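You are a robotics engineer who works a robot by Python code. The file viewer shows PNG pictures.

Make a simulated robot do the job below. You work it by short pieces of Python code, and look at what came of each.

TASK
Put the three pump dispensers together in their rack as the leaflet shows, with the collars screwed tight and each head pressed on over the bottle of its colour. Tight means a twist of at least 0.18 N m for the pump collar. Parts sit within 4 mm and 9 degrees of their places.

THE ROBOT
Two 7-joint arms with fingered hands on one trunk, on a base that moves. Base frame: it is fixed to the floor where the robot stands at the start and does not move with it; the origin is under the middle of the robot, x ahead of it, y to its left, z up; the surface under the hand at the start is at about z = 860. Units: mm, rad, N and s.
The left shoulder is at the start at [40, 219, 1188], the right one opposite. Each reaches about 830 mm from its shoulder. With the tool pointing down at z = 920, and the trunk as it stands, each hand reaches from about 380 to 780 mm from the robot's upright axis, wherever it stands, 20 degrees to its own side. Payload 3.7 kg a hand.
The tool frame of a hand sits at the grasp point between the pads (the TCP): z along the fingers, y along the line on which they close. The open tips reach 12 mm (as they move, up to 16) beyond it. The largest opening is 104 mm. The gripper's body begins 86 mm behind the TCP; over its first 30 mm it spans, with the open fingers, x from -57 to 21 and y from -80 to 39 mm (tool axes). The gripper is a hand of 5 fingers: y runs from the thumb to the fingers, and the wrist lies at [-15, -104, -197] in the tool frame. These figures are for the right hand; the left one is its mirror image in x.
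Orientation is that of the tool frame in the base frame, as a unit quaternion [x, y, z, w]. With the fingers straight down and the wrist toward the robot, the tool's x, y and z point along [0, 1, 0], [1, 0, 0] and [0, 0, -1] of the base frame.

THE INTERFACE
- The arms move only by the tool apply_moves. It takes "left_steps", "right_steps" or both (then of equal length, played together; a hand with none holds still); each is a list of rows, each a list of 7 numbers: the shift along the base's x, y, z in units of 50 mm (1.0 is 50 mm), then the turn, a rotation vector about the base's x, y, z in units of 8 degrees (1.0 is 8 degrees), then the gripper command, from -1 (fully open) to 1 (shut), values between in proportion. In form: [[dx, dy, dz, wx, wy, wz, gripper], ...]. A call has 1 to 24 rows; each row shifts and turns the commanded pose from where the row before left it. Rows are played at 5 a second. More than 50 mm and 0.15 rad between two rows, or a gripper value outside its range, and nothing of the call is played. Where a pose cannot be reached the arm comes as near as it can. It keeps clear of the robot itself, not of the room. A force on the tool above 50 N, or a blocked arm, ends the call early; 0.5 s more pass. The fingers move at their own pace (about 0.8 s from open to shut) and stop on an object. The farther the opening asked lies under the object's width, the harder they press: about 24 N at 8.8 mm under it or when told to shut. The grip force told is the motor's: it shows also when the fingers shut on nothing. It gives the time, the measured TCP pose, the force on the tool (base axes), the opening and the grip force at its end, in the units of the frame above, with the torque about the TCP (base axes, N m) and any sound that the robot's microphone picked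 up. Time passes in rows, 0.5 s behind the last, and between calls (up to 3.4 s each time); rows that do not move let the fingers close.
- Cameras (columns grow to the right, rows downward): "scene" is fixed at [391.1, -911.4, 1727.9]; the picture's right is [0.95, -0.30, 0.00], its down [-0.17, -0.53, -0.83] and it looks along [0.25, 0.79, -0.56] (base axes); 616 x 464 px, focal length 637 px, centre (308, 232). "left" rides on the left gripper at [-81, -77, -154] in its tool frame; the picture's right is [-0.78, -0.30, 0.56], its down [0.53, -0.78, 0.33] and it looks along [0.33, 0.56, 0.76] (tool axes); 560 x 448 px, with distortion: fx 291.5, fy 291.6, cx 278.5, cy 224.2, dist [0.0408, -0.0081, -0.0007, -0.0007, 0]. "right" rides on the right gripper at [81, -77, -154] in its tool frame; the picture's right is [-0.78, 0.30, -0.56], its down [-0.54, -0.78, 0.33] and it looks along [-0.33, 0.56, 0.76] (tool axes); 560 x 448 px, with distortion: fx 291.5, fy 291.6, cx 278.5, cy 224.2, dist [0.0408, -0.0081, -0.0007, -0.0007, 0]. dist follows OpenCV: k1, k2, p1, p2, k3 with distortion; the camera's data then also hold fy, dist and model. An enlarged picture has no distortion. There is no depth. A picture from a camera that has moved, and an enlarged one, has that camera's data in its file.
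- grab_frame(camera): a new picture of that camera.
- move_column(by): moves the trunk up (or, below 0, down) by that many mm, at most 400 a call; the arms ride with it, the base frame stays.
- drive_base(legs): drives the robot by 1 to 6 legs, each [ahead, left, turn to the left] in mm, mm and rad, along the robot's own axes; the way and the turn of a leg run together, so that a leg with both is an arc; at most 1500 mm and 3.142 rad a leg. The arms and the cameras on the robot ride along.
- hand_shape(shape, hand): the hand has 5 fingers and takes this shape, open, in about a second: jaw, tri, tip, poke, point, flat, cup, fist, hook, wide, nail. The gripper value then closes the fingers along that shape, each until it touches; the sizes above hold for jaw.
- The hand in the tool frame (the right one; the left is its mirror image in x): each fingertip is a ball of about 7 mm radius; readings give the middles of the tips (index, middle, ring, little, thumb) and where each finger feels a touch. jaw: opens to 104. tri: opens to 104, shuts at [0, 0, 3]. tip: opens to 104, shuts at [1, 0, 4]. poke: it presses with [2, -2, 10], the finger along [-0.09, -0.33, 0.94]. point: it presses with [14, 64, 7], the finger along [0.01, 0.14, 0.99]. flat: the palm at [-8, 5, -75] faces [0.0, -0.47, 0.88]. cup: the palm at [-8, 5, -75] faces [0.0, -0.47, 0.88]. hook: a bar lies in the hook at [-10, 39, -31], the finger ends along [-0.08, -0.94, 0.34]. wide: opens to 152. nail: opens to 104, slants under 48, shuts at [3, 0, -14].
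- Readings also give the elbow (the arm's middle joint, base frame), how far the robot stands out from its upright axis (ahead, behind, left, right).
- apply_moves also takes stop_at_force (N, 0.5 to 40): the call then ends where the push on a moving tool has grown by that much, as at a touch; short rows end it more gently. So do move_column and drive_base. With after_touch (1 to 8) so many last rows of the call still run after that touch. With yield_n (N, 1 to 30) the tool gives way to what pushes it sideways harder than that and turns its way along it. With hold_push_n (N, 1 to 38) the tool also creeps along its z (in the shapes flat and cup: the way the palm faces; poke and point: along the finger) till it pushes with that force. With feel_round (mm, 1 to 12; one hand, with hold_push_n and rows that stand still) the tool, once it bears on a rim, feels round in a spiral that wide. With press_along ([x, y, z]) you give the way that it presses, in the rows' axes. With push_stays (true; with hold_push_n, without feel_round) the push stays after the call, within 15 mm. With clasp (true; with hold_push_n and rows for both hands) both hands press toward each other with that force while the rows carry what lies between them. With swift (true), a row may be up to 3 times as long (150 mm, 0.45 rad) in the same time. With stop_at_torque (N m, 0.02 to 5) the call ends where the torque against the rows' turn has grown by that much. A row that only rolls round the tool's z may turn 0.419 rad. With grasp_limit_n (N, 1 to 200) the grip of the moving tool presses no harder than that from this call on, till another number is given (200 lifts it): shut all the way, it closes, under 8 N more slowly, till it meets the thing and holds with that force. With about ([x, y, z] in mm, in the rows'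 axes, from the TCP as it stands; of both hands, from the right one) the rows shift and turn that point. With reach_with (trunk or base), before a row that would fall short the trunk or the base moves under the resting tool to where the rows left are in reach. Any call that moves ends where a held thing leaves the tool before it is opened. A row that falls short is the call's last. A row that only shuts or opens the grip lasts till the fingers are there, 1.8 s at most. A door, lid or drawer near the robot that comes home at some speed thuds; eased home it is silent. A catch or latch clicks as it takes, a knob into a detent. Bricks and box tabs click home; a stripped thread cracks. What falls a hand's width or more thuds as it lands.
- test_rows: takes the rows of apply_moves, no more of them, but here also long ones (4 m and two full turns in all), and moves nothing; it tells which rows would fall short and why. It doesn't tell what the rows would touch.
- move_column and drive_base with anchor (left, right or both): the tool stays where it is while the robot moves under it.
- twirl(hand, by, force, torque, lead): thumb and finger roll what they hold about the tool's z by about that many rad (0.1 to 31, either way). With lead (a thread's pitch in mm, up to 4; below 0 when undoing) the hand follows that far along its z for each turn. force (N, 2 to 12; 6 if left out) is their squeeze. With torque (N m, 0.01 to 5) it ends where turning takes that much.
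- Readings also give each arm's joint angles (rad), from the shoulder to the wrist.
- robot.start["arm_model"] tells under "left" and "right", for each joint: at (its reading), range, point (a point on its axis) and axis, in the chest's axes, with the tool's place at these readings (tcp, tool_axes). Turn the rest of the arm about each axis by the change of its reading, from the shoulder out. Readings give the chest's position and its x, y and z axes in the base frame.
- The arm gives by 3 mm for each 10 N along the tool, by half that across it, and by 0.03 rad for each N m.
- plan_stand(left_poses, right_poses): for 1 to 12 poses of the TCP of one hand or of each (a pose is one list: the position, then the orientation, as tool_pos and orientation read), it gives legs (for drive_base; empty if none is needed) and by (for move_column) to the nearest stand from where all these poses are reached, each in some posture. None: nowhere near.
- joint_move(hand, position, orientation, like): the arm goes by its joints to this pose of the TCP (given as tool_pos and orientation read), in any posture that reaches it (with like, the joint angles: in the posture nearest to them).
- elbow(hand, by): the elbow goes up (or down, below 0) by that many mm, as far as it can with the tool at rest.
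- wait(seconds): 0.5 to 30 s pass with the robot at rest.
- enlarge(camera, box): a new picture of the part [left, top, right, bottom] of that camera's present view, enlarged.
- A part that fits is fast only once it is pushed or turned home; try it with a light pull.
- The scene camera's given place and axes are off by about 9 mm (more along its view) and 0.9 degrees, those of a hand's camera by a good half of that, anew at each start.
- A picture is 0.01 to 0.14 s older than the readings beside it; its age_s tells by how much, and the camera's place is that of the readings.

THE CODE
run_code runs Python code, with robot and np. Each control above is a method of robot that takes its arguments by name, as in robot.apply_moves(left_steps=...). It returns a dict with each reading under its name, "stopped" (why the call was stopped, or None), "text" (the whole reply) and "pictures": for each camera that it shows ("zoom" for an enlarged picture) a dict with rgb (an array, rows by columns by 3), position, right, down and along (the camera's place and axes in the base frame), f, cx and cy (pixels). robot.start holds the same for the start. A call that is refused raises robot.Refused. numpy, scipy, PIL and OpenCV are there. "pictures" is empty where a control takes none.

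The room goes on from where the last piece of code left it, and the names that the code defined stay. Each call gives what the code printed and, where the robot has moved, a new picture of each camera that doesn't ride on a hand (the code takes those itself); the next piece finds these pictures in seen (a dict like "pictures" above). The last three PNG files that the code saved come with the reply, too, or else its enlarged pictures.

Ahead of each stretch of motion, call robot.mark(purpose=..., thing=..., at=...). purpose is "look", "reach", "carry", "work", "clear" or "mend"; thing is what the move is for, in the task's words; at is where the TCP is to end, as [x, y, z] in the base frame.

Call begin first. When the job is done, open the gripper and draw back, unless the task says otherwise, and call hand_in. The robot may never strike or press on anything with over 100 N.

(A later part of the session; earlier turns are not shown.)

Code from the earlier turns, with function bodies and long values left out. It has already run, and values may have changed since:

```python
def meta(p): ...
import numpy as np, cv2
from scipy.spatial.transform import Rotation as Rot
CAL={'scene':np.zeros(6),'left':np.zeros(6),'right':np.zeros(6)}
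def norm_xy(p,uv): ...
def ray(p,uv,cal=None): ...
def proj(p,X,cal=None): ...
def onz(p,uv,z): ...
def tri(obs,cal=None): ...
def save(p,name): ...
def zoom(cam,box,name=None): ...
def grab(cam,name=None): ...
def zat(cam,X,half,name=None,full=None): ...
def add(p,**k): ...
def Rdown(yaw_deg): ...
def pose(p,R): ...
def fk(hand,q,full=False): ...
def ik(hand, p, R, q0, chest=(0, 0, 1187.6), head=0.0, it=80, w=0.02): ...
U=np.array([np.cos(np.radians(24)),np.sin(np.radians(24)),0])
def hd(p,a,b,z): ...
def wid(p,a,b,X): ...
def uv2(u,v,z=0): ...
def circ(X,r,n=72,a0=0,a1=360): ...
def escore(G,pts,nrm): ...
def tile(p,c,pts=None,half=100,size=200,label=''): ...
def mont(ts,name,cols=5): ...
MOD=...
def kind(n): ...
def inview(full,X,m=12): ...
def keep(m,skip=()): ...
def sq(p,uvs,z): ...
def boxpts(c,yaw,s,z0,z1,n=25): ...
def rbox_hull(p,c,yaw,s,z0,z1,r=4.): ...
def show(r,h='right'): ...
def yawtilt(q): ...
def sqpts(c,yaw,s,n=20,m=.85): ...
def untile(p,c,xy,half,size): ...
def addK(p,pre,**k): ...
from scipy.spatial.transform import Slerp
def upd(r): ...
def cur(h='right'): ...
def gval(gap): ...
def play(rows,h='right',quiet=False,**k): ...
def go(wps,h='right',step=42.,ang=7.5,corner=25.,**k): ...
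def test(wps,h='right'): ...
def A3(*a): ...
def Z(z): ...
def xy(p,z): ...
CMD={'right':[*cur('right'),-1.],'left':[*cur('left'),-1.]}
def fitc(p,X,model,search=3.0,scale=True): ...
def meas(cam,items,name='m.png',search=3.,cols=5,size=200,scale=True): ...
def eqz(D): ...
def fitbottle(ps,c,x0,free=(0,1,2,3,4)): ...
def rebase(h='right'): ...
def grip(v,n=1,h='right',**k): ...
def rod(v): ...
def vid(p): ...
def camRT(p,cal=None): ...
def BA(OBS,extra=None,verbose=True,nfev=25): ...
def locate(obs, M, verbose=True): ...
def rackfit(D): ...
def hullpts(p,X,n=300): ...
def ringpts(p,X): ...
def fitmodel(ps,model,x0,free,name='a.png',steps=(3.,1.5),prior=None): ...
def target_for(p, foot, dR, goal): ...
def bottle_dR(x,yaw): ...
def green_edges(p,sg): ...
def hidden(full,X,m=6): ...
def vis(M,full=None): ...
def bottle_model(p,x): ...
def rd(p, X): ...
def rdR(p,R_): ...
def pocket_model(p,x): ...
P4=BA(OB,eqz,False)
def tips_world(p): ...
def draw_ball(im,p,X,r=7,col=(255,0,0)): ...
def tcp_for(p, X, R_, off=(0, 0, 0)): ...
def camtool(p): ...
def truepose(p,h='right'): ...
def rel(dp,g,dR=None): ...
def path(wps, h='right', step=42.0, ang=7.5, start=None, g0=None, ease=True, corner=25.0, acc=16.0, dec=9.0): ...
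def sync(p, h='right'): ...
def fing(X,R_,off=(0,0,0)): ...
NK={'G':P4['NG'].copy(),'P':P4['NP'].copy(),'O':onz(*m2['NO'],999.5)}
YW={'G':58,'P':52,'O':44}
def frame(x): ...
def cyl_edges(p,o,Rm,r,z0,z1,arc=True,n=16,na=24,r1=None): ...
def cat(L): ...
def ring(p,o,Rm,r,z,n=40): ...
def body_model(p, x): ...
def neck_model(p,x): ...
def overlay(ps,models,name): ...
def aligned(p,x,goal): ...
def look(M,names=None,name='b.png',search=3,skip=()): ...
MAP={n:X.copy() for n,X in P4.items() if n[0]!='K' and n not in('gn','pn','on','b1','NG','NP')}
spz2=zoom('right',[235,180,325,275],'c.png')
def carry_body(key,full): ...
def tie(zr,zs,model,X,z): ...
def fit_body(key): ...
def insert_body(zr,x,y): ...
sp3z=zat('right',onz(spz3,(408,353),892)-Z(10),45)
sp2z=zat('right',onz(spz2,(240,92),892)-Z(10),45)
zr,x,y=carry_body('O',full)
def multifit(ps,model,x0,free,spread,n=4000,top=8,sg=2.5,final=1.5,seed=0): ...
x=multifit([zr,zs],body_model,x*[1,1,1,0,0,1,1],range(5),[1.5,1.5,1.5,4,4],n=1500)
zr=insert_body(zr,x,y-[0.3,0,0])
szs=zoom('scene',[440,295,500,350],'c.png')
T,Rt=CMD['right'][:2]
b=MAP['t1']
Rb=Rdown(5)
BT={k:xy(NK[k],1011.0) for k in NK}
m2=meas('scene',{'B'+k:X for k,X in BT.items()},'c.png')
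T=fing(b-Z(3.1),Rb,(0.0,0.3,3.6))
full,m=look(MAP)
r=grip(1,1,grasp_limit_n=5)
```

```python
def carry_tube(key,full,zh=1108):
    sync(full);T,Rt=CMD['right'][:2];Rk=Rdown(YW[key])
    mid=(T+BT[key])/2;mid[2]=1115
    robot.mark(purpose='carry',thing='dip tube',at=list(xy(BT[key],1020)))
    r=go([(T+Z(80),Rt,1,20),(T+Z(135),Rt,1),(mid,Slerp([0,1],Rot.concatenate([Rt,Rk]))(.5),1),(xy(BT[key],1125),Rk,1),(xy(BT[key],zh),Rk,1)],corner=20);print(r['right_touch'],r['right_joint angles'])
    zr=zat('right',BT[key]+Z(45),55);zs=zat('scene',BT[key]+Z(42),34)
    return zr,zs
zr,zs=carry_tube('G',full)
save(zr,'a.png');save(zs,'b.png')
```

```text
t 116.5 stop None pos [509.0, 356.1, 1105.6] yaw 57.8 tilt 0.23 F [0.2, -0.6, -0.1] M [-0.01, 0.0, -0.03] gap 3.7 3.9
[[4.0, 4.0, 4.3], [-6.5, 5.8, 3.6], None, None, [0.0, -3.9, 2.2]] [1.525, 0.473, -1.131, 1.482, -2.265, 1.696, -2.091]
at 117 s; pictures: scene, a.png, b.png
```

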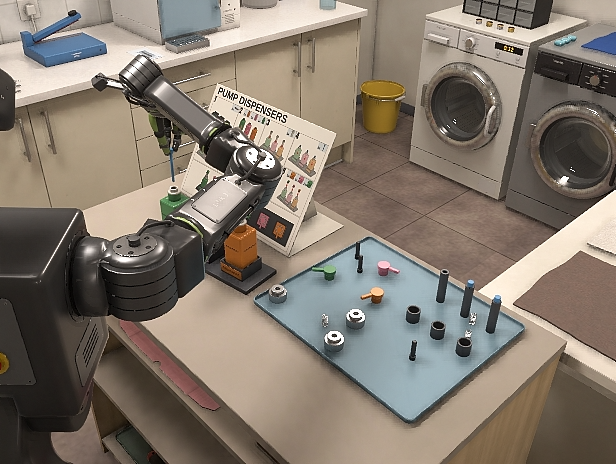

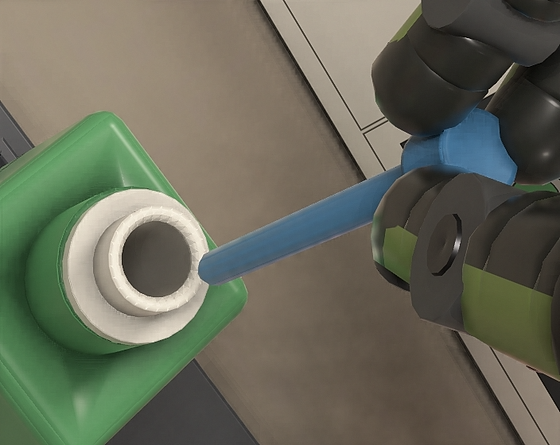

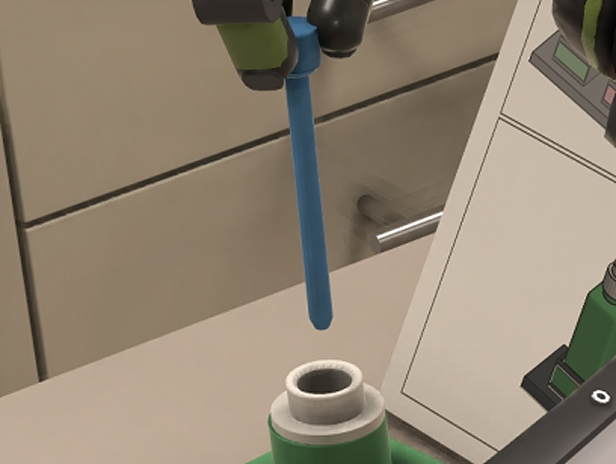

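```python
def mouth_model(p,x):
    o=np.array(x[:3]);Rm=Rot.identity()
    return cat([ring(p,o,Rm,9.3,-.3,40),ring(p,o,Rm,7.2,-.6,36),ring(p,o,Rm,13.85,-8.2,50),cyl_edges(p,o,Rm,9.4,-7,-1,arc=False,n=5)])
def tube_model(p,x):
    o=np.array(x[:3]);Rm=frame(x)
    a=cyl_edges(p,o,Rm,x[5],5,58 if p['cam']=='scene' else 52,arc=False,n=30)
    L=[a]
    if p['cam']=='scene':
        b_=cyl_edges(p,o,Rm,2.0,0,.1,n=2,na=10);L.append((b_[0][6:-2],b_[1][6:-2]))
        b_=cyl_edges(p,o,Rm,6.1,x[6],x[6]+.1,n=2,na=16);L.append((b_[0][9:-1],b_[1][9:-1]))
    return cat(L)
def fit_tube(key,zr,zs,free=range(5),L=72,rad=3.05):
    y=tie(zr,zs,mouth_model,BT[key],1011.0);T,Rt=truepose(zr);print(T)
    sp=np.array([3,3,3,3,3,.2,3])[list(free)]
    x=multifit([zr,zs],tube_model,[T[0],T[1],T[2]-L-8,0,0,rad,L],free,sp,n=1200,top=6);print('tube',x)
    overlay([zr,zs],[(tube_model,x),(mouth_model,y)],'a.png');return x,y
x,y=fit_tube('G',zr,zs,range(7))
```

```text
tie [ 509.21  357.4  1011.  ] [ 0.38 -1.34  0.  ]
[ 508.91  355.35 1106.26]
tube [ 509.78  352.15 1028.51   -3.26    1.08    2.74   69.57]
at 117 s; pictures: a.png
```

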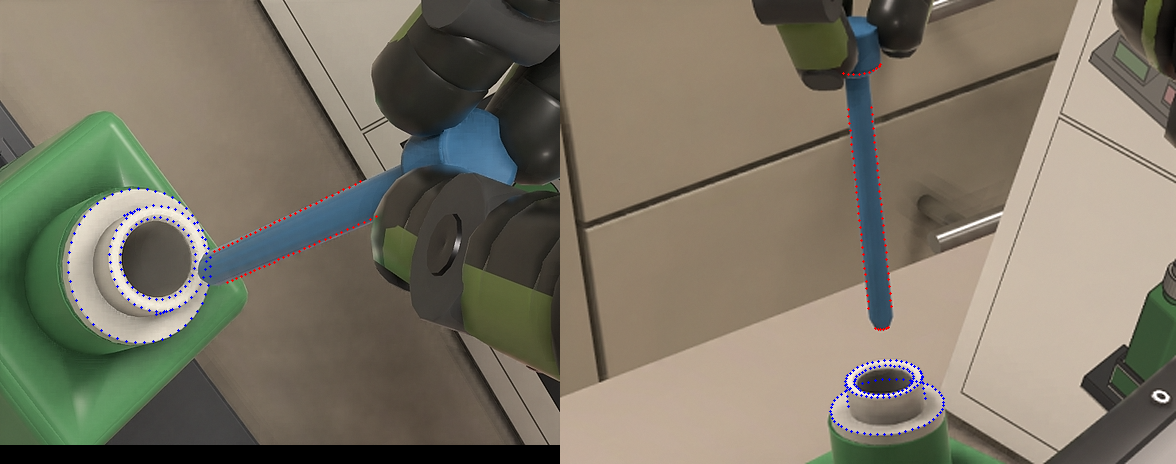

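```python
sync(zr);T,Rt=aligned(zr,x,y+Z(3));print(T)
r=go([(T,Rt,1,7),(T-Z(28),Rt,1,10)],corner=3)
zr=zat('right',BT['G']+Z(22),47);zs=zat('scene',BT['G']+Z(22),26)
def tube_model2(p,x):
    # x: the axis' point at the mouth's height, tilts, radius, height of the head's underside over it
    o=np.array(x[:3]);Rm=frame(x)
    L=[cyl_edges(p,o,Rm,x[5],3,x[6]-(5 if p['cam']=='scene' else 18),arc=False,n=30)]
    if p['cam']=='scene':
        b_=cyl_edges(p,o,Rm,6.1,x[6],x[6]+.1,n=2,na=16);L.append((b_[0][9:-1],b_[1][9:-1]))
    return cat(L)
y=tie(zr,zs,mouth_model,y,1011.);print(truepose(zr)[0])
x2=multifit([zr,zs],tube_model2,[y[0],y[1],1011,0,0,2.75,44.5],(0,1,3,4,6),[1.5,1.5,2,2,2],n=600,top=5);print(x2)
overlay([zr,zs],[(tube_model2,x2),(mouth_model,y)],'a.png')
```

```text
[ 506.88  356.18 1091.78]
t 118.1 stop None pos [506.2, 357.7, 1064.5] yaw 57.8 tilt 3.44 F [0.0, -0.6, 0.5] M [0.01, 0.03, 0.02] gap 3.7 4.5
tie [ 509.21  357.54 1011.  ] [-0.75  0.73  0.  ]
[ 506.62  357.63 1065.22]
[ 509.05  358.17 1011.      0.22    0.25    2.75   21.  ]
at 118 s; pictures: scene, a.png
```

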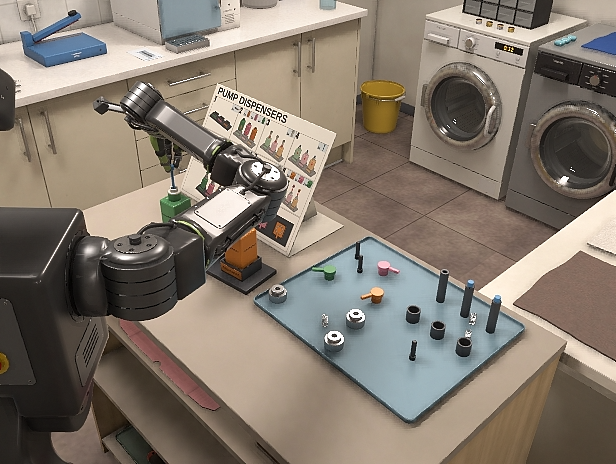

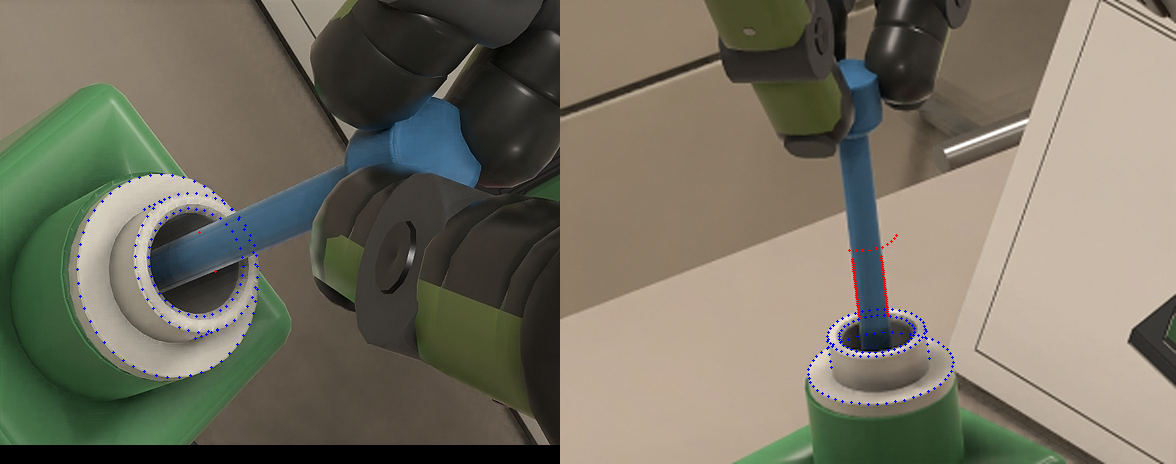

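```python
x2=multifit([zr,zs],tube_model2,[y[0],y[1],1011,0,0,2.75,45.5],(0,1,3,4),[1.5,1.5,2,2],n=600,top=5);print(x2,y)
overlay([zr,zs],[(tube_model2,x2),(mouth_model,y)],'a.png')
```

```text
[ 509.08  358.07 1011.     -1.12    0.15    2.75   45.5 ] [ 509.21  357.54 1011.  ]
at 118 s; pictures: a.png
```

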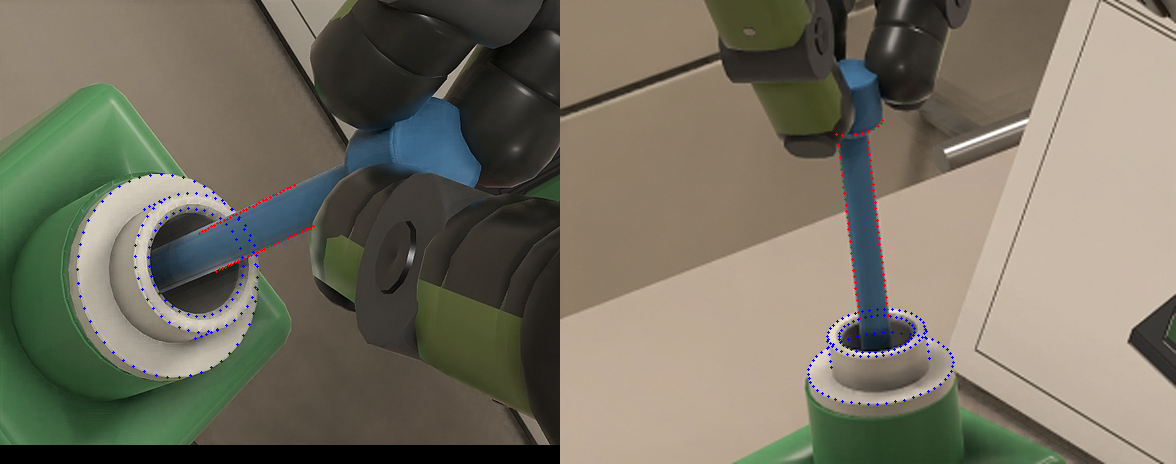

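```python
sync(zr);x3=x2.copy();x3[3]=-0.6;x3[1]+=0.3
T,Rt=aligned(zr,x3,y);print(T)
rows=path([(T-Z(6),Rt,1),(T-Z(45),Rt,1)],step=5,corner=1,ease=False)
r=play(rows,stop_at_force=2.5);print(r['right_touch'])
zr=zat('right',BT['G']+Z(3),47,'a.png');zs=zat('scene',BT['G']+Z(3),20,'b.png');print(truepose(zr)[0])
```

```text
[ 506.62  356.23 1065.2 ]
t 120.5 stop None pos [506.7, 356.7, 1018.6] yaw 57.7 tilt 4.02 F [0.5, -0.2, -0.3] M [0.0, 0.01, 0.05] gap 3.7 4.6
[[3.4, 3.4, 3.9], [-5.8, 6.4, 4.1], None, None, [0.0, -4.2, 2.9]]
[ 507.53  358.53 1018.14]
at 121 s; pictures: scene, a.png, b.png
```

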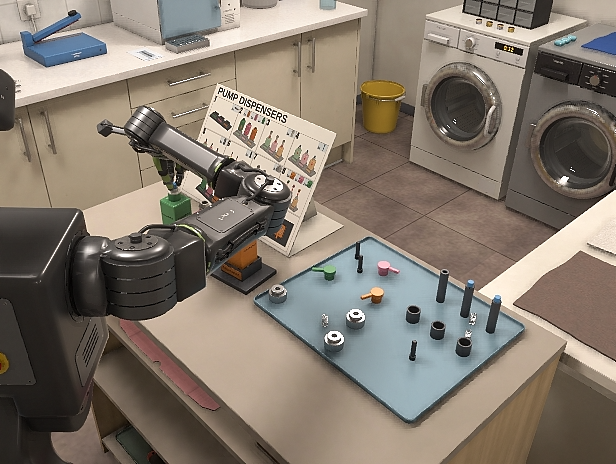

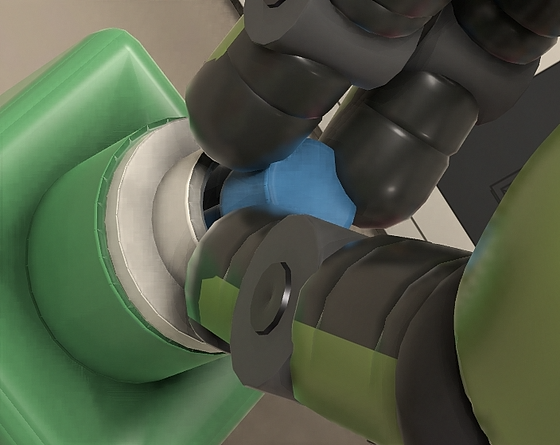

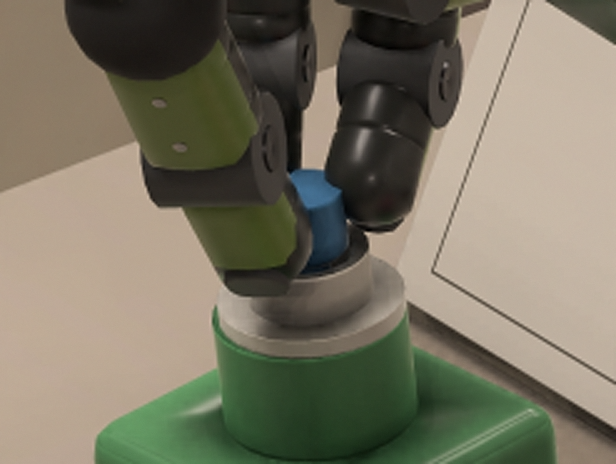

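```python
robot.mark(purpose='clear',thing='dip tube',at=list(cur()[0]+Z(40)))
r=grip(gval(24));print(r['text'][:120],[k for k in r if 'sound' in k])
zr=zat('right',BT['G']+Z(3),47,'a.png');zs=zat('scene',BT['G']+Z(3),20,'b.png')
```

```text
t 121.7 stop None pos [506.6, 356.7, 1018.8] yaw 57.7 tilt 4.02 F [-0.3, -0.2, -0.6] M [0.0, 0.02, 0.0] gap 24.2 0.1
time: 121.7
left_tool_pos: [132.7, 349.8, 1174.4]
left_orientation: [0.161, 0.987, -0.001, -0.001]
left_contact_force: [ []
at 122 s; pictures: scene, a.png, b.png
```

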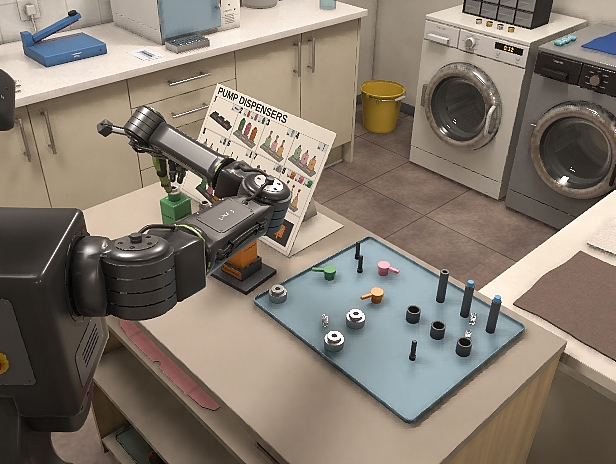

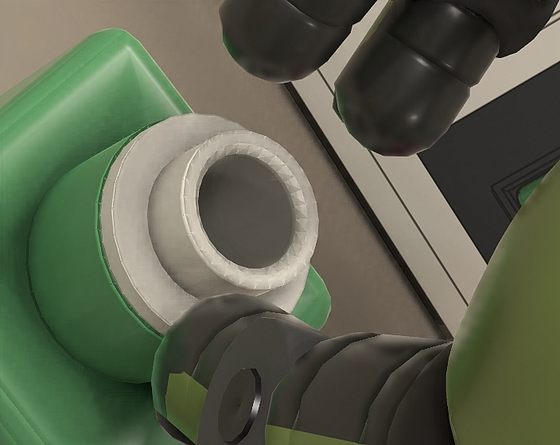

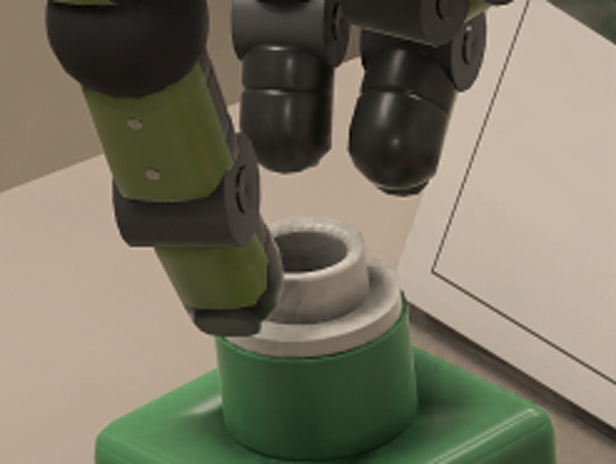

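```python
def pick_tube(n,yaw,zr):
    sync(zr);T,Rt=CMD['right'][:2];b=MAP[n];Rb=Rdown(yaw)
    robot.mark(purpose='reach',thing='dip tube',at=list(xy(b,953)))
    mid=(T+b)/2;mid[2]=1052;mid[:2]-=25*U[:2]
    r=go([(xy(T,1052),Rt,gval(25)),(mid,Slerp([0,1],Rot.concatenate([Rt,Rb]))(.5),gval(26)),(xy(b,1005)-[12,-8,0],Rb,gval(26)),(fing(b+Z(16),Rb,(0,0,3.6)),Rb,gval(26))],corner=22)
    full,m=look(MAP);print(truepose(full)[0],onz(*m[n],b[2]),b)
    sync(full);T=fing(b-Z(3.1),Rb,(-0.3,0.5,3.6));print(T)
    r=go([(T,Rb,gval(23))],step=10,corner=4)
    full,m=look(MAP);print(truepose(full)[0])
    assert np.linalg.norm(truepose(full)[0]-T)<1.8
    r=grip(1,1,grasp_limit_n=5);print(r['right_touch'],r['right_fingertips'])
    assert sum(t is not None for t in r['right_touch'])>=3
    MAP.pop(n);return full
MAP.pop('t1')
full=pick_tube('t2',0,zr)
zr,zs=carry_tube('P',full,1101)
x,y=fit_tube('P',zr,zs,range(5),69.6,2.75)
```

```text
t 126.8 stop None pos [1019.8, -83.9, 973.6] yaw 0.2 tilt 0.58 F [-0.5, -0.4, -0.3] M [-0.02, 0.01, 0.0] gap 26.0 0.0
view corr [-0.28 -0.86  0.26] [-0.01  0.   -0.  ] res {'t2': 0.09}
[1020.96  -84.01  973.37] [1021.66  -82.68  954.55] [1021.64  -82.78  954.55]
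[1020.74  -81.78  953.05]
t 127.8 stop None pos [1020.6, -80.9, 954.5] yaw -0.5 tilt 0.26 F [0.0, 0.2, -0.1] M [0.02, 0.0, 0.02] gap 23.0 0.0
view corr [ 0.67 -0.76  0.77] [-0. -0.  0.] res {'t2': 0.12}
[1021.05  -80.37  955.28]
Traceback (most recent call last):
  File "code69", line 16, in <module>
    full=pick_tube('t2',0,zr)
  File "code69", line 11, in pick_tube
    assert np.linalg.norm(truepose(full)[0]-T)<1.8
           ^^^^^^^^^^^^^^^^^^^^^^^^^^^^^^^^^^^^^^^
AssertionError
at 128 s; pictures: scene, b.png
```

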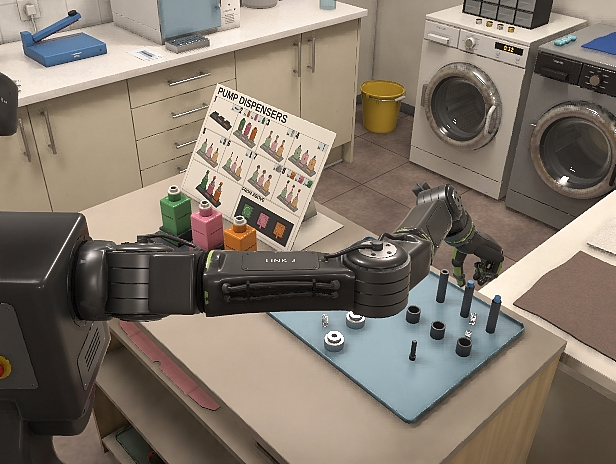

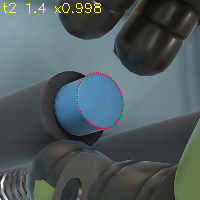

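```python
r=play([rel((0,-1.1,-1.6),gval(20)),rel((0,0,0),gval(18)),rel((0,0,0),1)],grasp_limit_n=5);print(r['right_touch'],r['right_fingertips'])
zat('scene',MAP['t2']-Z(5),20,'c.png')
assert sum(t is not None for t in r['right_touch'])>=3
MAP.pop('t2');full=grab('right')
zr,zs=carry_tube('P',full,1100)
x,y=fit_tube('P',zr,zs,range(5),69.6,2.75)
```

```text
t 129.8 stop None pos [1019.5, -81.7, 953.1] yaw -0.5 tilt 0.26 F [0.2, 0.3, 0.7] M [0.02, 0.02, -0.01] gap 5.6 5.4
[[4.2, 5.3, 4.6], [-4.9, 5.1, 2.9], None, None, [0.5, -5.3, 2.9]] [[8.9, 7.1, 4.7], [-9.7, 7.9, 4.2], [-25.1, -7.2, -59.4], [-36.6, -8.1, -65.7], [0.0, -11.3, 3.4]]
t 135.6 stop None pos [564.9, 270.9, 1100.5] yaw 52.2 tilt 0.41 F [-0.2, -0.4, -0.5] M [-0.02, -0.01, 0.03] gap 4.7 5.3
[[4.7, 5.1, 4.2], [-4.8, 5.3, 3.5], None, None, [1.4, -5.0, 2.3]] [1.47, 0.752, -1.079, 1.803, -2.201, 1.791, -1.981]
tie [ 563.97  274.22 1011.  ] [ 0.44 -0.52  0.  ]
[ 563.45  271.34 1099.92]
tube [ 562.53  274.47 1021.86    1.51    1.69    2.75   69.6 ]
at 136 s; pictures: scene, c.png, a.png
```

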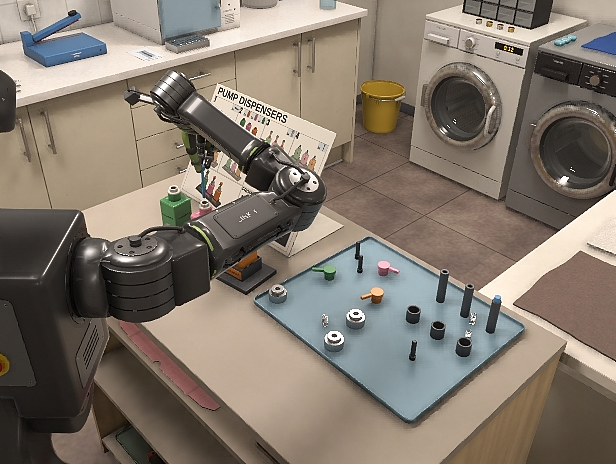

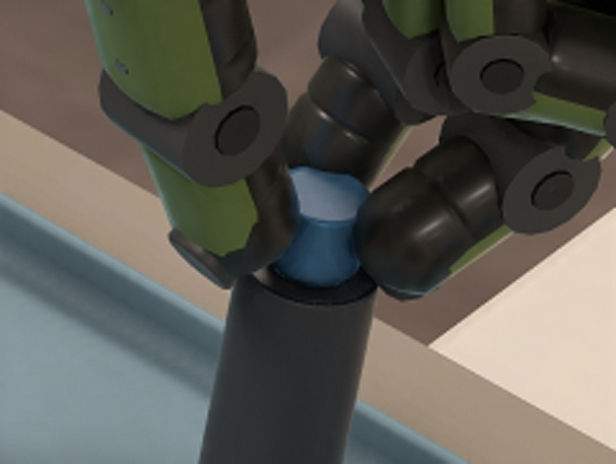

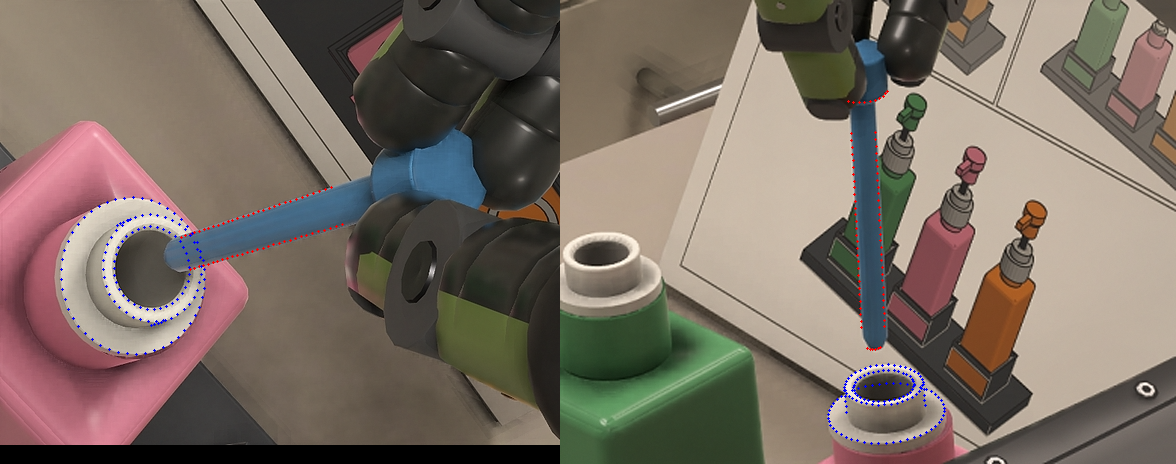

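```python
def insert_tube(key,zr,x,y):
    sync(zr);T,Rt=aligned(zr,x,y+Z(2));print(T)
    rows=path([(T,Rt,1,5),(T-Z(71.5),Rt,1)],step=5,corner=1,ease=False)
    r=play(rows,stop_at_force=2.5);print(r['right_touch'])
    zr=zat('right',BT[key]+Z(3),47,'a.png');zs=zat('scene',BT[key]+Z(3),20,'b.png');print(truepose(zr)[0]);return zr
zr=insert_tube('P',zr,x,y)
```

```text
[ 562.59  273.15 1091.11]
t 139.4 stop None pos [563.4, 274.5, 1018.9] yaw 52.2 tilt 2.28 F [-0.5, 0.8, 0.2] M [0.02, 0.02, 0.0] gap 4.7 5.1
[[4.6, 5.6, 4.1], [-5.0, 5.8, 4.2], None, None, [0.6, -4.7, 3.2]]
[ 563.77  275.68 1019.87]
at 139 s; pictures: scene, a.png, b.png
```

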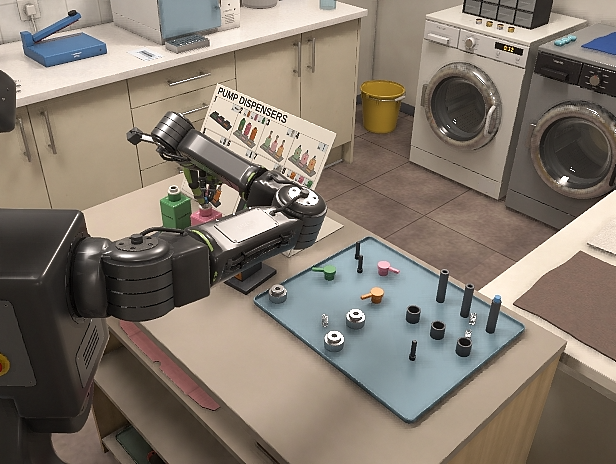

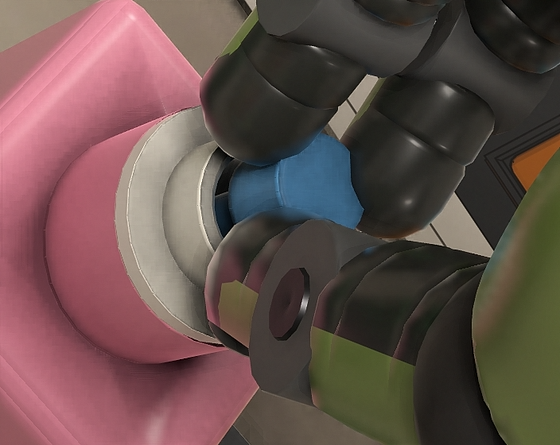

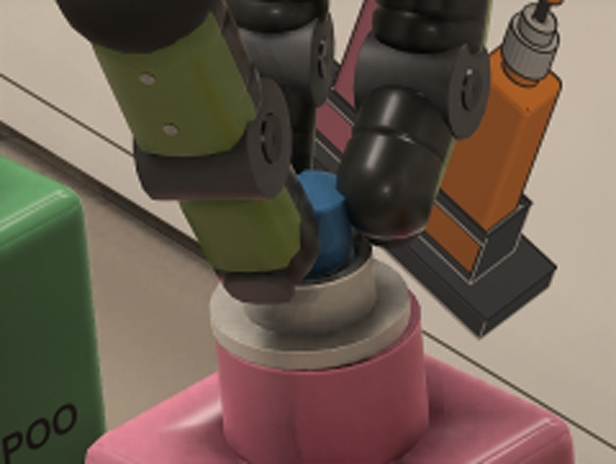

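```python
robot.mark(purpose='clear',thing='dip tube',at=list(cur()[0]+Z(35)))
r=grip(gval(24))
zr=zat('right',BT['P']+Z(3),47,'a.png')
MOD['u']=[(13.6,0),(10.3,0)];MOD['v']=[(8.45,0)]
cand={'u%d'%i:xy(P4['b%d'%i],893) for i in(1,2,3)}|{'v%d'%i:xy(P4['t%d'%i],944.2) for i in(1,2)}
m2=meas('scene',cand,'b.png',search=4)
for n,(p,uv) in m2.items():
    t,d=ray(p,uv);s=((cand[n]-t)[:2]@d[:2])/(d[:2]@d[:2]);print(n,t+s*d,cand[n])
```

```text
t 140.7 stop None pos [563.1, 274.6, 1019.2] yaw 52.2 tilt 2.17 F [0.3, -0.3, 0.5] M [0.02, -0.01, 0.01] gap 24.5 0.1
u1 [914.48 -62.9  893.02] [914.36 -62.83 893.  ]
u2 [ 939.77 -119.59  892.99] [ 939.58 -119.46  893.  ]
u3 [ 964.98 -176.21  893.02] [ 964.86 -176.12  893.  ]
v1 [996.53 -26.25 943.59] [996.34 -26.11 944.2 ]
v2 [1021.79  -82.89  943.58] [1021.64  -82.78  944.2 ]
at 141 s; pictures: scene, a.png, b.png
```

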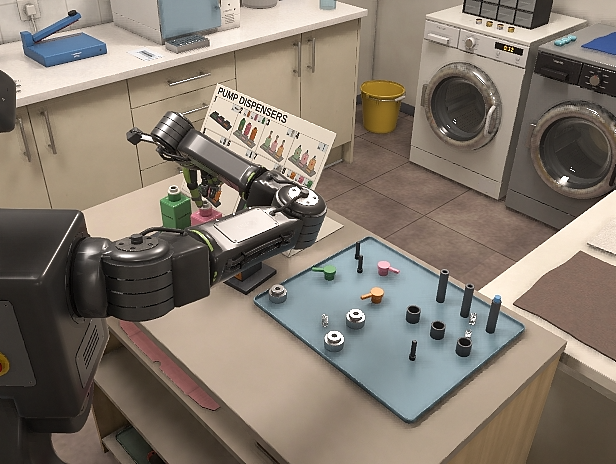

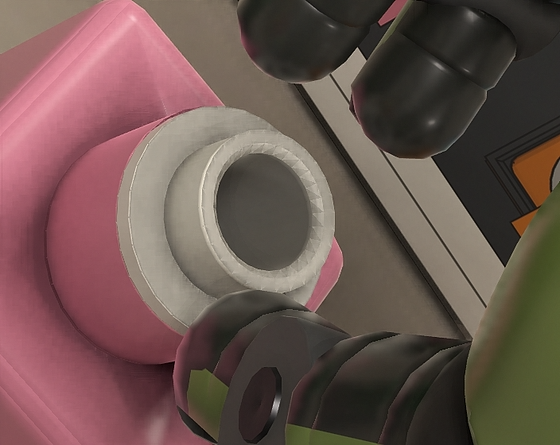

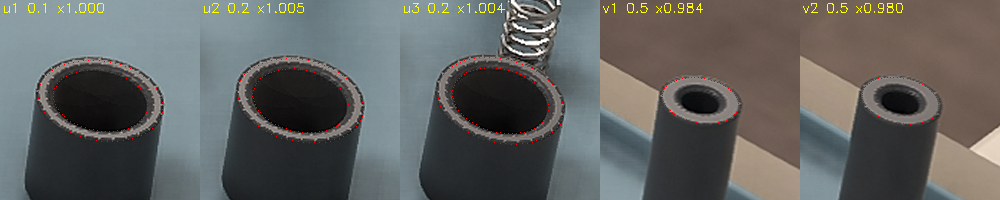

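```python
for n,(p,uv) in m2.items(): MAP[n]=onz(p,uv,893.0 if n[0]=='u' else 943.6)
MOD['v']=[(8.35,0),(4.6,0)]
def pick_tube(n,yaw,zr):
    sync(zr);T,Rt=CMD['right'][:2];b=MAP[n];Rb=Rdown(yaw)
    robot.mark(purpose='reach',thing='dip tube',at=list(xy(b,953)))
    mid=(T+b)/2;mid[2]=1052;mid[:2]-=25*U[:2]
    r=go([(xy(T,1052),Rt,gval(25)),(mid,Slerp([0,1],Rot.concatenate([Rt,Rb]))(.5),gval(26)),(xy(b,1005)-[12,-8,0],Rb,gval(26)),(fing(b+Z(16),Rb,(0,0,3.6)),Rb,gval(26))],corner=22)
    full,m=look(MAP);print(truepose(full)[0],onz(*m[n],b[2]),b)
    sync(full);T=fing(b-Z(3.3),Rb,(-0.3,0.3,3.6));print(T)
    r=go([(T,Rb,gval(23))],step=10,corner=4)
    full,m=look(MAP);e=T-truepose(full)[0];print(e)
    assert np.linalg.norm(e)<3
    r=play(([rel(e,gval(19))] if np.linalg.norm(e)>.9 else [])+[rel((0,0,0),1)],grasp_limit_n=5);print(r['right_touch'],r['right_fingertips'])
    assert sum(t is not None for t in r['right_touch'])>=3
    MAP.pop(n);return grab('right')
full=pick_tube('t3',-5,zr)
zr,zs=carry_tube('O',full,1100)
x,y=fit_tube('O',zr,zs,range(5),69.6,2.75)
```

```text
t 145.8 stop None pos [1046.3, -139.0, 970.7] yaw -4.9 tilt 0.11 F [0.0, 0.8, 0.0] M [-0.02, 0.02, 0.0] gap 26.5 0.1
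view corr [ 0.01 -0.82  0.27] [-0.03 -0.04  0.12] res {'t3': 0.33, 'u3': 0.08, 'v1': 0.15, 'v2': 0.28}
[1047.09 -139.57  970.86] [1046.64 -139.19  954.58] [1046.95 -139.44  954.58]
[1046.34 -138.39  952.88]
t 146.8 stop None pos [1045.3, -137.7, 953.3] yaw -5.1 tilt 0.41 F [-0.2, 0.8, -0.2] M [-0.01, -0.01, 0.0] gap 24.8 0.1
view corr [ 0.   -1.12 -0.88] [ 0.03 -0.07  0.09] res {'t3': 0.1, 'u3': 0.17, 'v1': 0.26}
[-0.04  0.79 -0.38]
t 148.3 stop None pos [1045.4, -137.6, 953.5] yaw -5.1 tilt 0.41 F [0.2, 0.1, -0.4] M [0.0, 0.0, 0.0] gap 5.6 3.2
[[5.0, 2.9, 4.1], [-5.7, 5.5, 4.2], None, None, [-1.0, -5.8, 3.2]] [[8.8, 7.2, 2.3], [-8.2, 9.4, 4.1], [-25.5, -6.8, -57.1], [-36.0, -8.2, -63.7], [0.7, -11.4, 3.3]]
t 153.8 stop None pos [617.5, 186.9, 1099.5] yaw 44.1 tilt 0.57 F [0.2, -0.7, 0.1] M [-0.01, 0.01, 0.02] gap 3.2 4.4
[[4.8, 2.2, 4.3], [-4.6, 4.5, 4.3], None, None, [-0.7, -5.5, 2.7]] [1.489, 1.042, -1.103, 2.019, -2.089, 1.806, -1.873]
tie [ 619.91  190.97 1011.  ] [-1.81 -0.31  0.  ]
[ 616.24  189.03 1098.01]
tube [ 617.62  187.32 1020.51   -1.08    0.59    2.75   69.6 ]
at 154 s; pictures: scene, b.png, a.png
```

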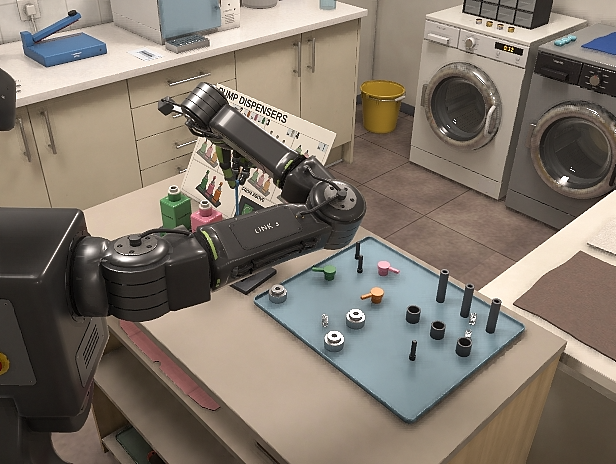

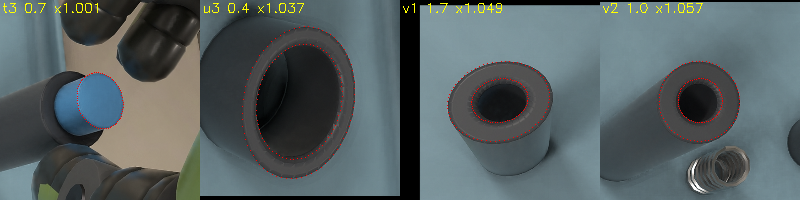

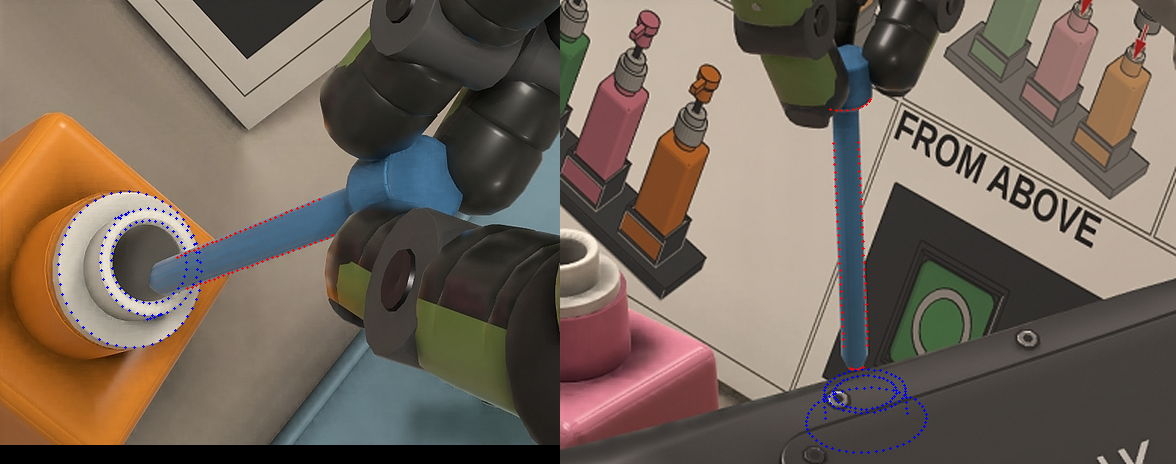

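```python
def tie2(zr,model,ys):
    v=vid(zr);CAL[v]=np.zeros(6);yr=fitmodel([zr],model,ys,(0,1),name=None,steps=(5,3,1.5));CAL[v]=np.r_[ys-yr,0,0,0];print('tie',ys,ys-yr);return np.array(ys)
y=tie2(zr,mouth_model,BT['O']+[0.06,0.18,0]);T,Rt=truepose(zr);print(T)
x=multifit([zr,zs],tube_model,[T[0],T[1],T[2]-77.6,0,0,2.75,69.6],range(5),[3,3,3,3,3],n=1200,top=6);print('tube',x)
overlay([zr,zs],[(tube_model,x),(mouth_model,y)],'a.png')
```

```text
tie [ 621.83  189.85 1011.  ] [ 0.09 -1.42  0.  ]
[ 618.14  187.93 1098.01]
tube [ 617.44  186.56 1021.43   -0.69    0.64    2.75   69.6 ]
at 154 s; pictures: a.png
```

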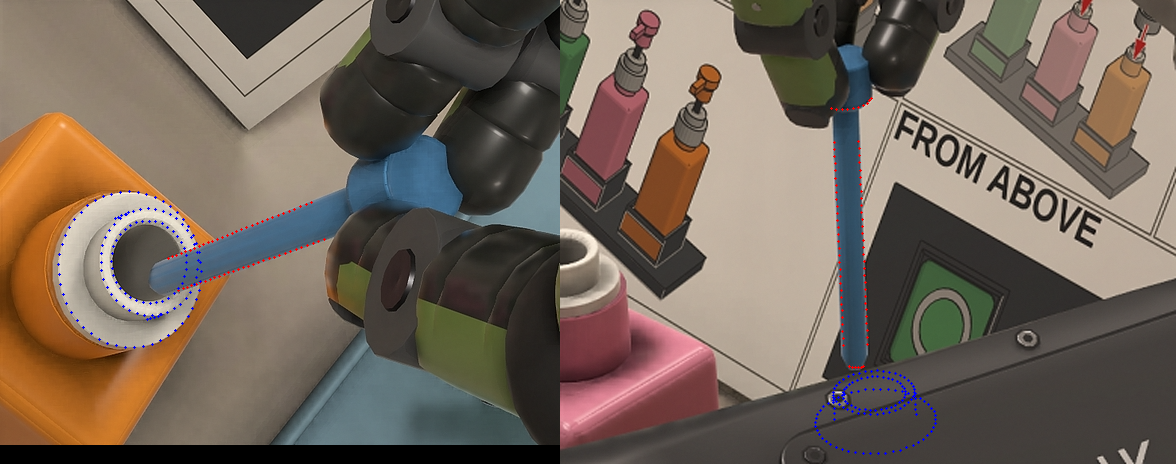

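```python
sync(zr);T,Rt=aligned(zr,x,y+Z(3));print(T)
r=go([(T,Rt,1,6),(T-Z(25),Rt,1,10)],corner=2)
zr=zat('right',BT['O']+Z(22),47);zs=zat('scene',BT['O']+Z(30),26)
y=tie2(zr,mouth_model,y);print(truepose(zr)[0])
def tube_model3(p,x):
    o=np.array(x[:3]);Rm=frame(x)
    if p['cam']=='scene': return cyl_edges(p,o,Rm,2.75,12,x[6]-4,arc=False,n=30)
    return cyl_edges(p,o,Rm,2.75,-8,x[6]-18,arc=False,n=30)
x2=multifit([zr,zs],tube_model3,[y[0],y[1],1011,0,0,2.75,47.6],(0,1,3,4),[2,2,1.5,1.5],n=600,top=5);print(x2,y)
overlay([zr,zs],[(tube_model3,x2),(mouth_model,y)],'a.png')
```

```text
[ 621.67  190.28 1090.6 ]
t 155.1 stop None pos [623.9, 189.7, 1066.8] yaw 44.1 tilt 0.62 F [0.5, 0.0, 0.0] M [-0.03, 0.03, 0.01] gap 5.2 4.6
tie [ 621.83  189.85 1011.  ] [ 0.5  -0.22  0.  ]
[ 624.8   189.57 1065.88]
[ 623.2   188.82 1011.     -0.65    1.93    2.75   47.6 ] [ 621.83  189.85 1011.  ]
at 155 s; pictures: scene, a.png
```

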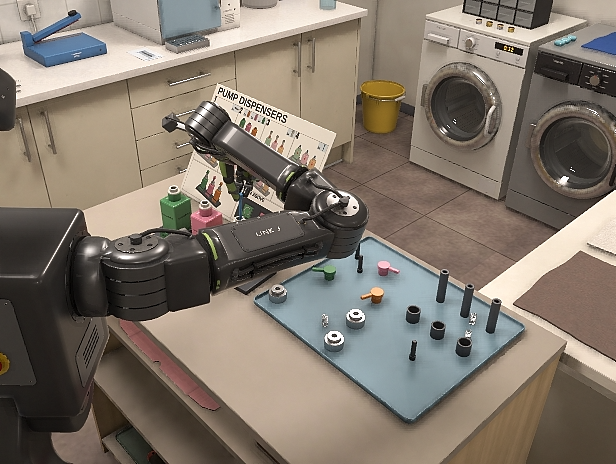

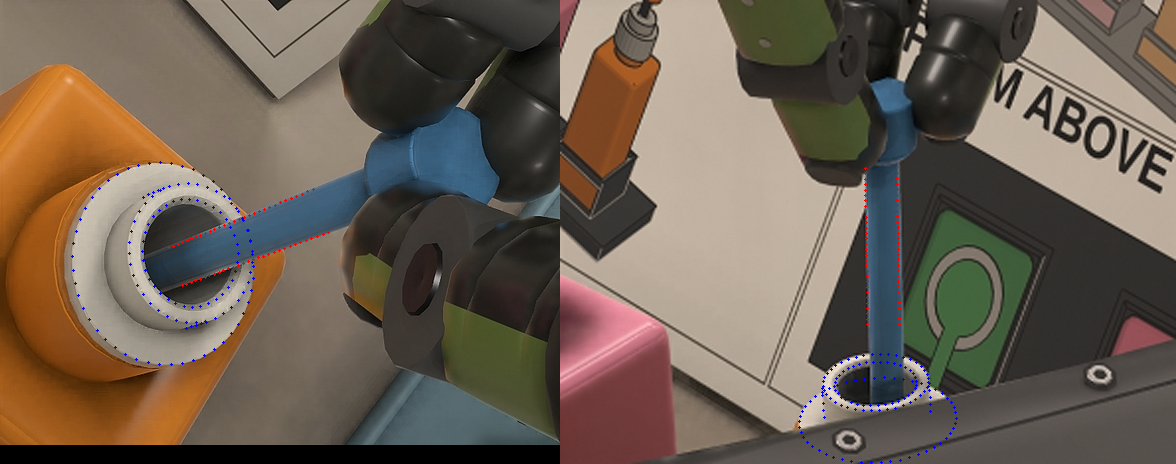

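```python
sync(zr);x3=x2.copy();x3[3]=-.4;x3[4]=1.4;x3[0]+=.2
T,Rt=aligned(zr,x3,y);print(T)
rows=path([(T-Z(6),Rt,1,4),(T-Z(46.5),Rt,1)],step=5,corner=1,ease=False)
r=play(rows,stop_at_force=2.5);print(r['right_touch'])
zr=zat('right',BT['O']+Z(3),47,'a.png');zs=zat('scene',BT['O']+Z(3),20,'b.png');print(truepose(zr)[0])
```

```text
[ 621.88  190.21 1065.91]
t 157.8 stop None pos [620.9, 189.3, 1020.1] yaw 44.0 tilt 1.81 F [0.0, -0.4, -0.8] M [-0.03, 0.03, -0.01] gap 5.2 5.0
[[4.2, 4.6, 4.0], [-5.2, 3.8, 4.5], None, None, [-0.8, -6.2, 3.0]]
[ 620.84  190.5  1019.87]
at 158 s; pictures: scene, a.png, b.png
```

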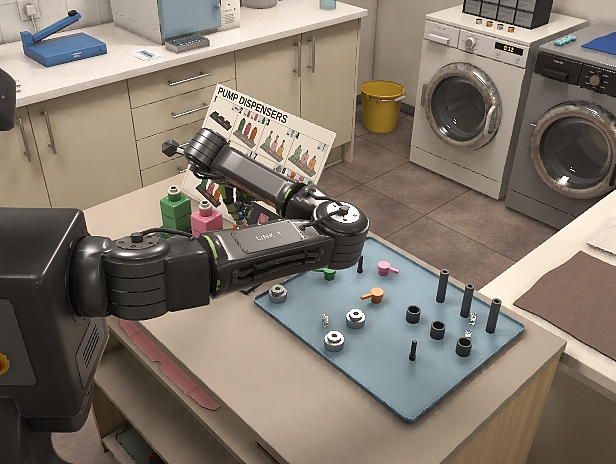

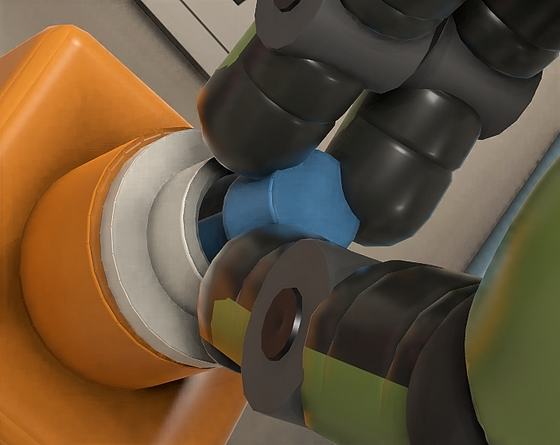

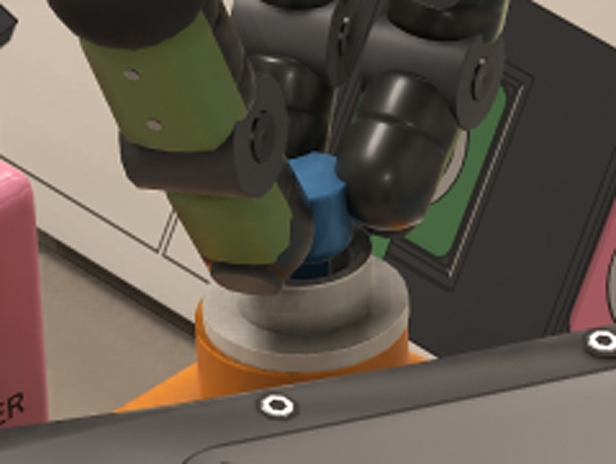

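```python
robot.mark(purpose='clear',thing='dip tube',at=list(cur()[0]+Z(35)))
r=grip(gval(24))
zr=zat('right',BT['O']+Z(3),47,'c.png')
m2=meas('scene',{'v3':xy(P4['t3'],943.6)},'b.png');MAP['v3']=onz(*m2['v3'],943.6);print(MAP['v3'])
a=tri([(sp2z,(304,192)),(spz2,(240,92)),(szs,(340,166))]);b=tri([(sp3z,(309,199)),(szs,(298,300))]);print(a,b)
def spring_model(p,x):
    o=np.array(x[:3]);Rm=frame(x)
    return cat([cyl_edges(p,o,Rm,x[5],1,x[6]-1,n=24,na=14),ring(p,o,Rm,x[5]-.1,x[6]-.5,30)])
s1z=zat('scene',A3(738,-26,880),18);s23=zat('scene',(a+b)/2-Z(12),25)
SP={}
x=fitmodel([sp2z,spz2,s23],spring_model,[a[0],a[1],867,0,0,5.8,a[2]-867+.5],(0,1,2,5,6),name='a.png');print(x);SP['sp2']=x
x=fitmodel([sp3z,s23],spring_model,[b[0],b[1],x[2],0,0,x[5],x[6]],(0,1),name='b.png');print(x);SP['sp3']=x
for n in SP:
    for h in('v1','v2','v3','u2','u3'):
        d=(MAP[h]-SP[n][:3])[:2];print(n,h,round(np.linalg.norm(d),1),round(np.degrees(np.arctan2(d[1],d[0]))))
```

```text
t 159.1 stop None pos [620.7, 189.4, 1020.2] yaw 44.1 tilt 1.91 F [-0.2, 0.0, -0.4] M [0.01, 0.04, 0.0] gap 25.6 0.0
[1047.18 -139.33  943.6 ]
[1024.41 -109.59  890.8 ] [ 990.24 -148.28  891.06]
[1024.09 -109.63  867.52    0.      0.      5.04   24.8 ]
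[ 990.45 -148.28  867.52    0.      0.      5.04   24.8 ]
sp2 v1 87.8 108
sp2 v2 26.8 95
sp2 v3 37.6 -52
sp2 u2 84.9 -173
sp2 u3 89.0 -132
sp3 v1 122.2 87
sp3 v2 72.5 64
sp3 v3 57.4 9
sp3 u2 58.2 151
sp3 u3 37.8 -132
at 159 s; pictures: scene, c.png, a.png, b.png
```

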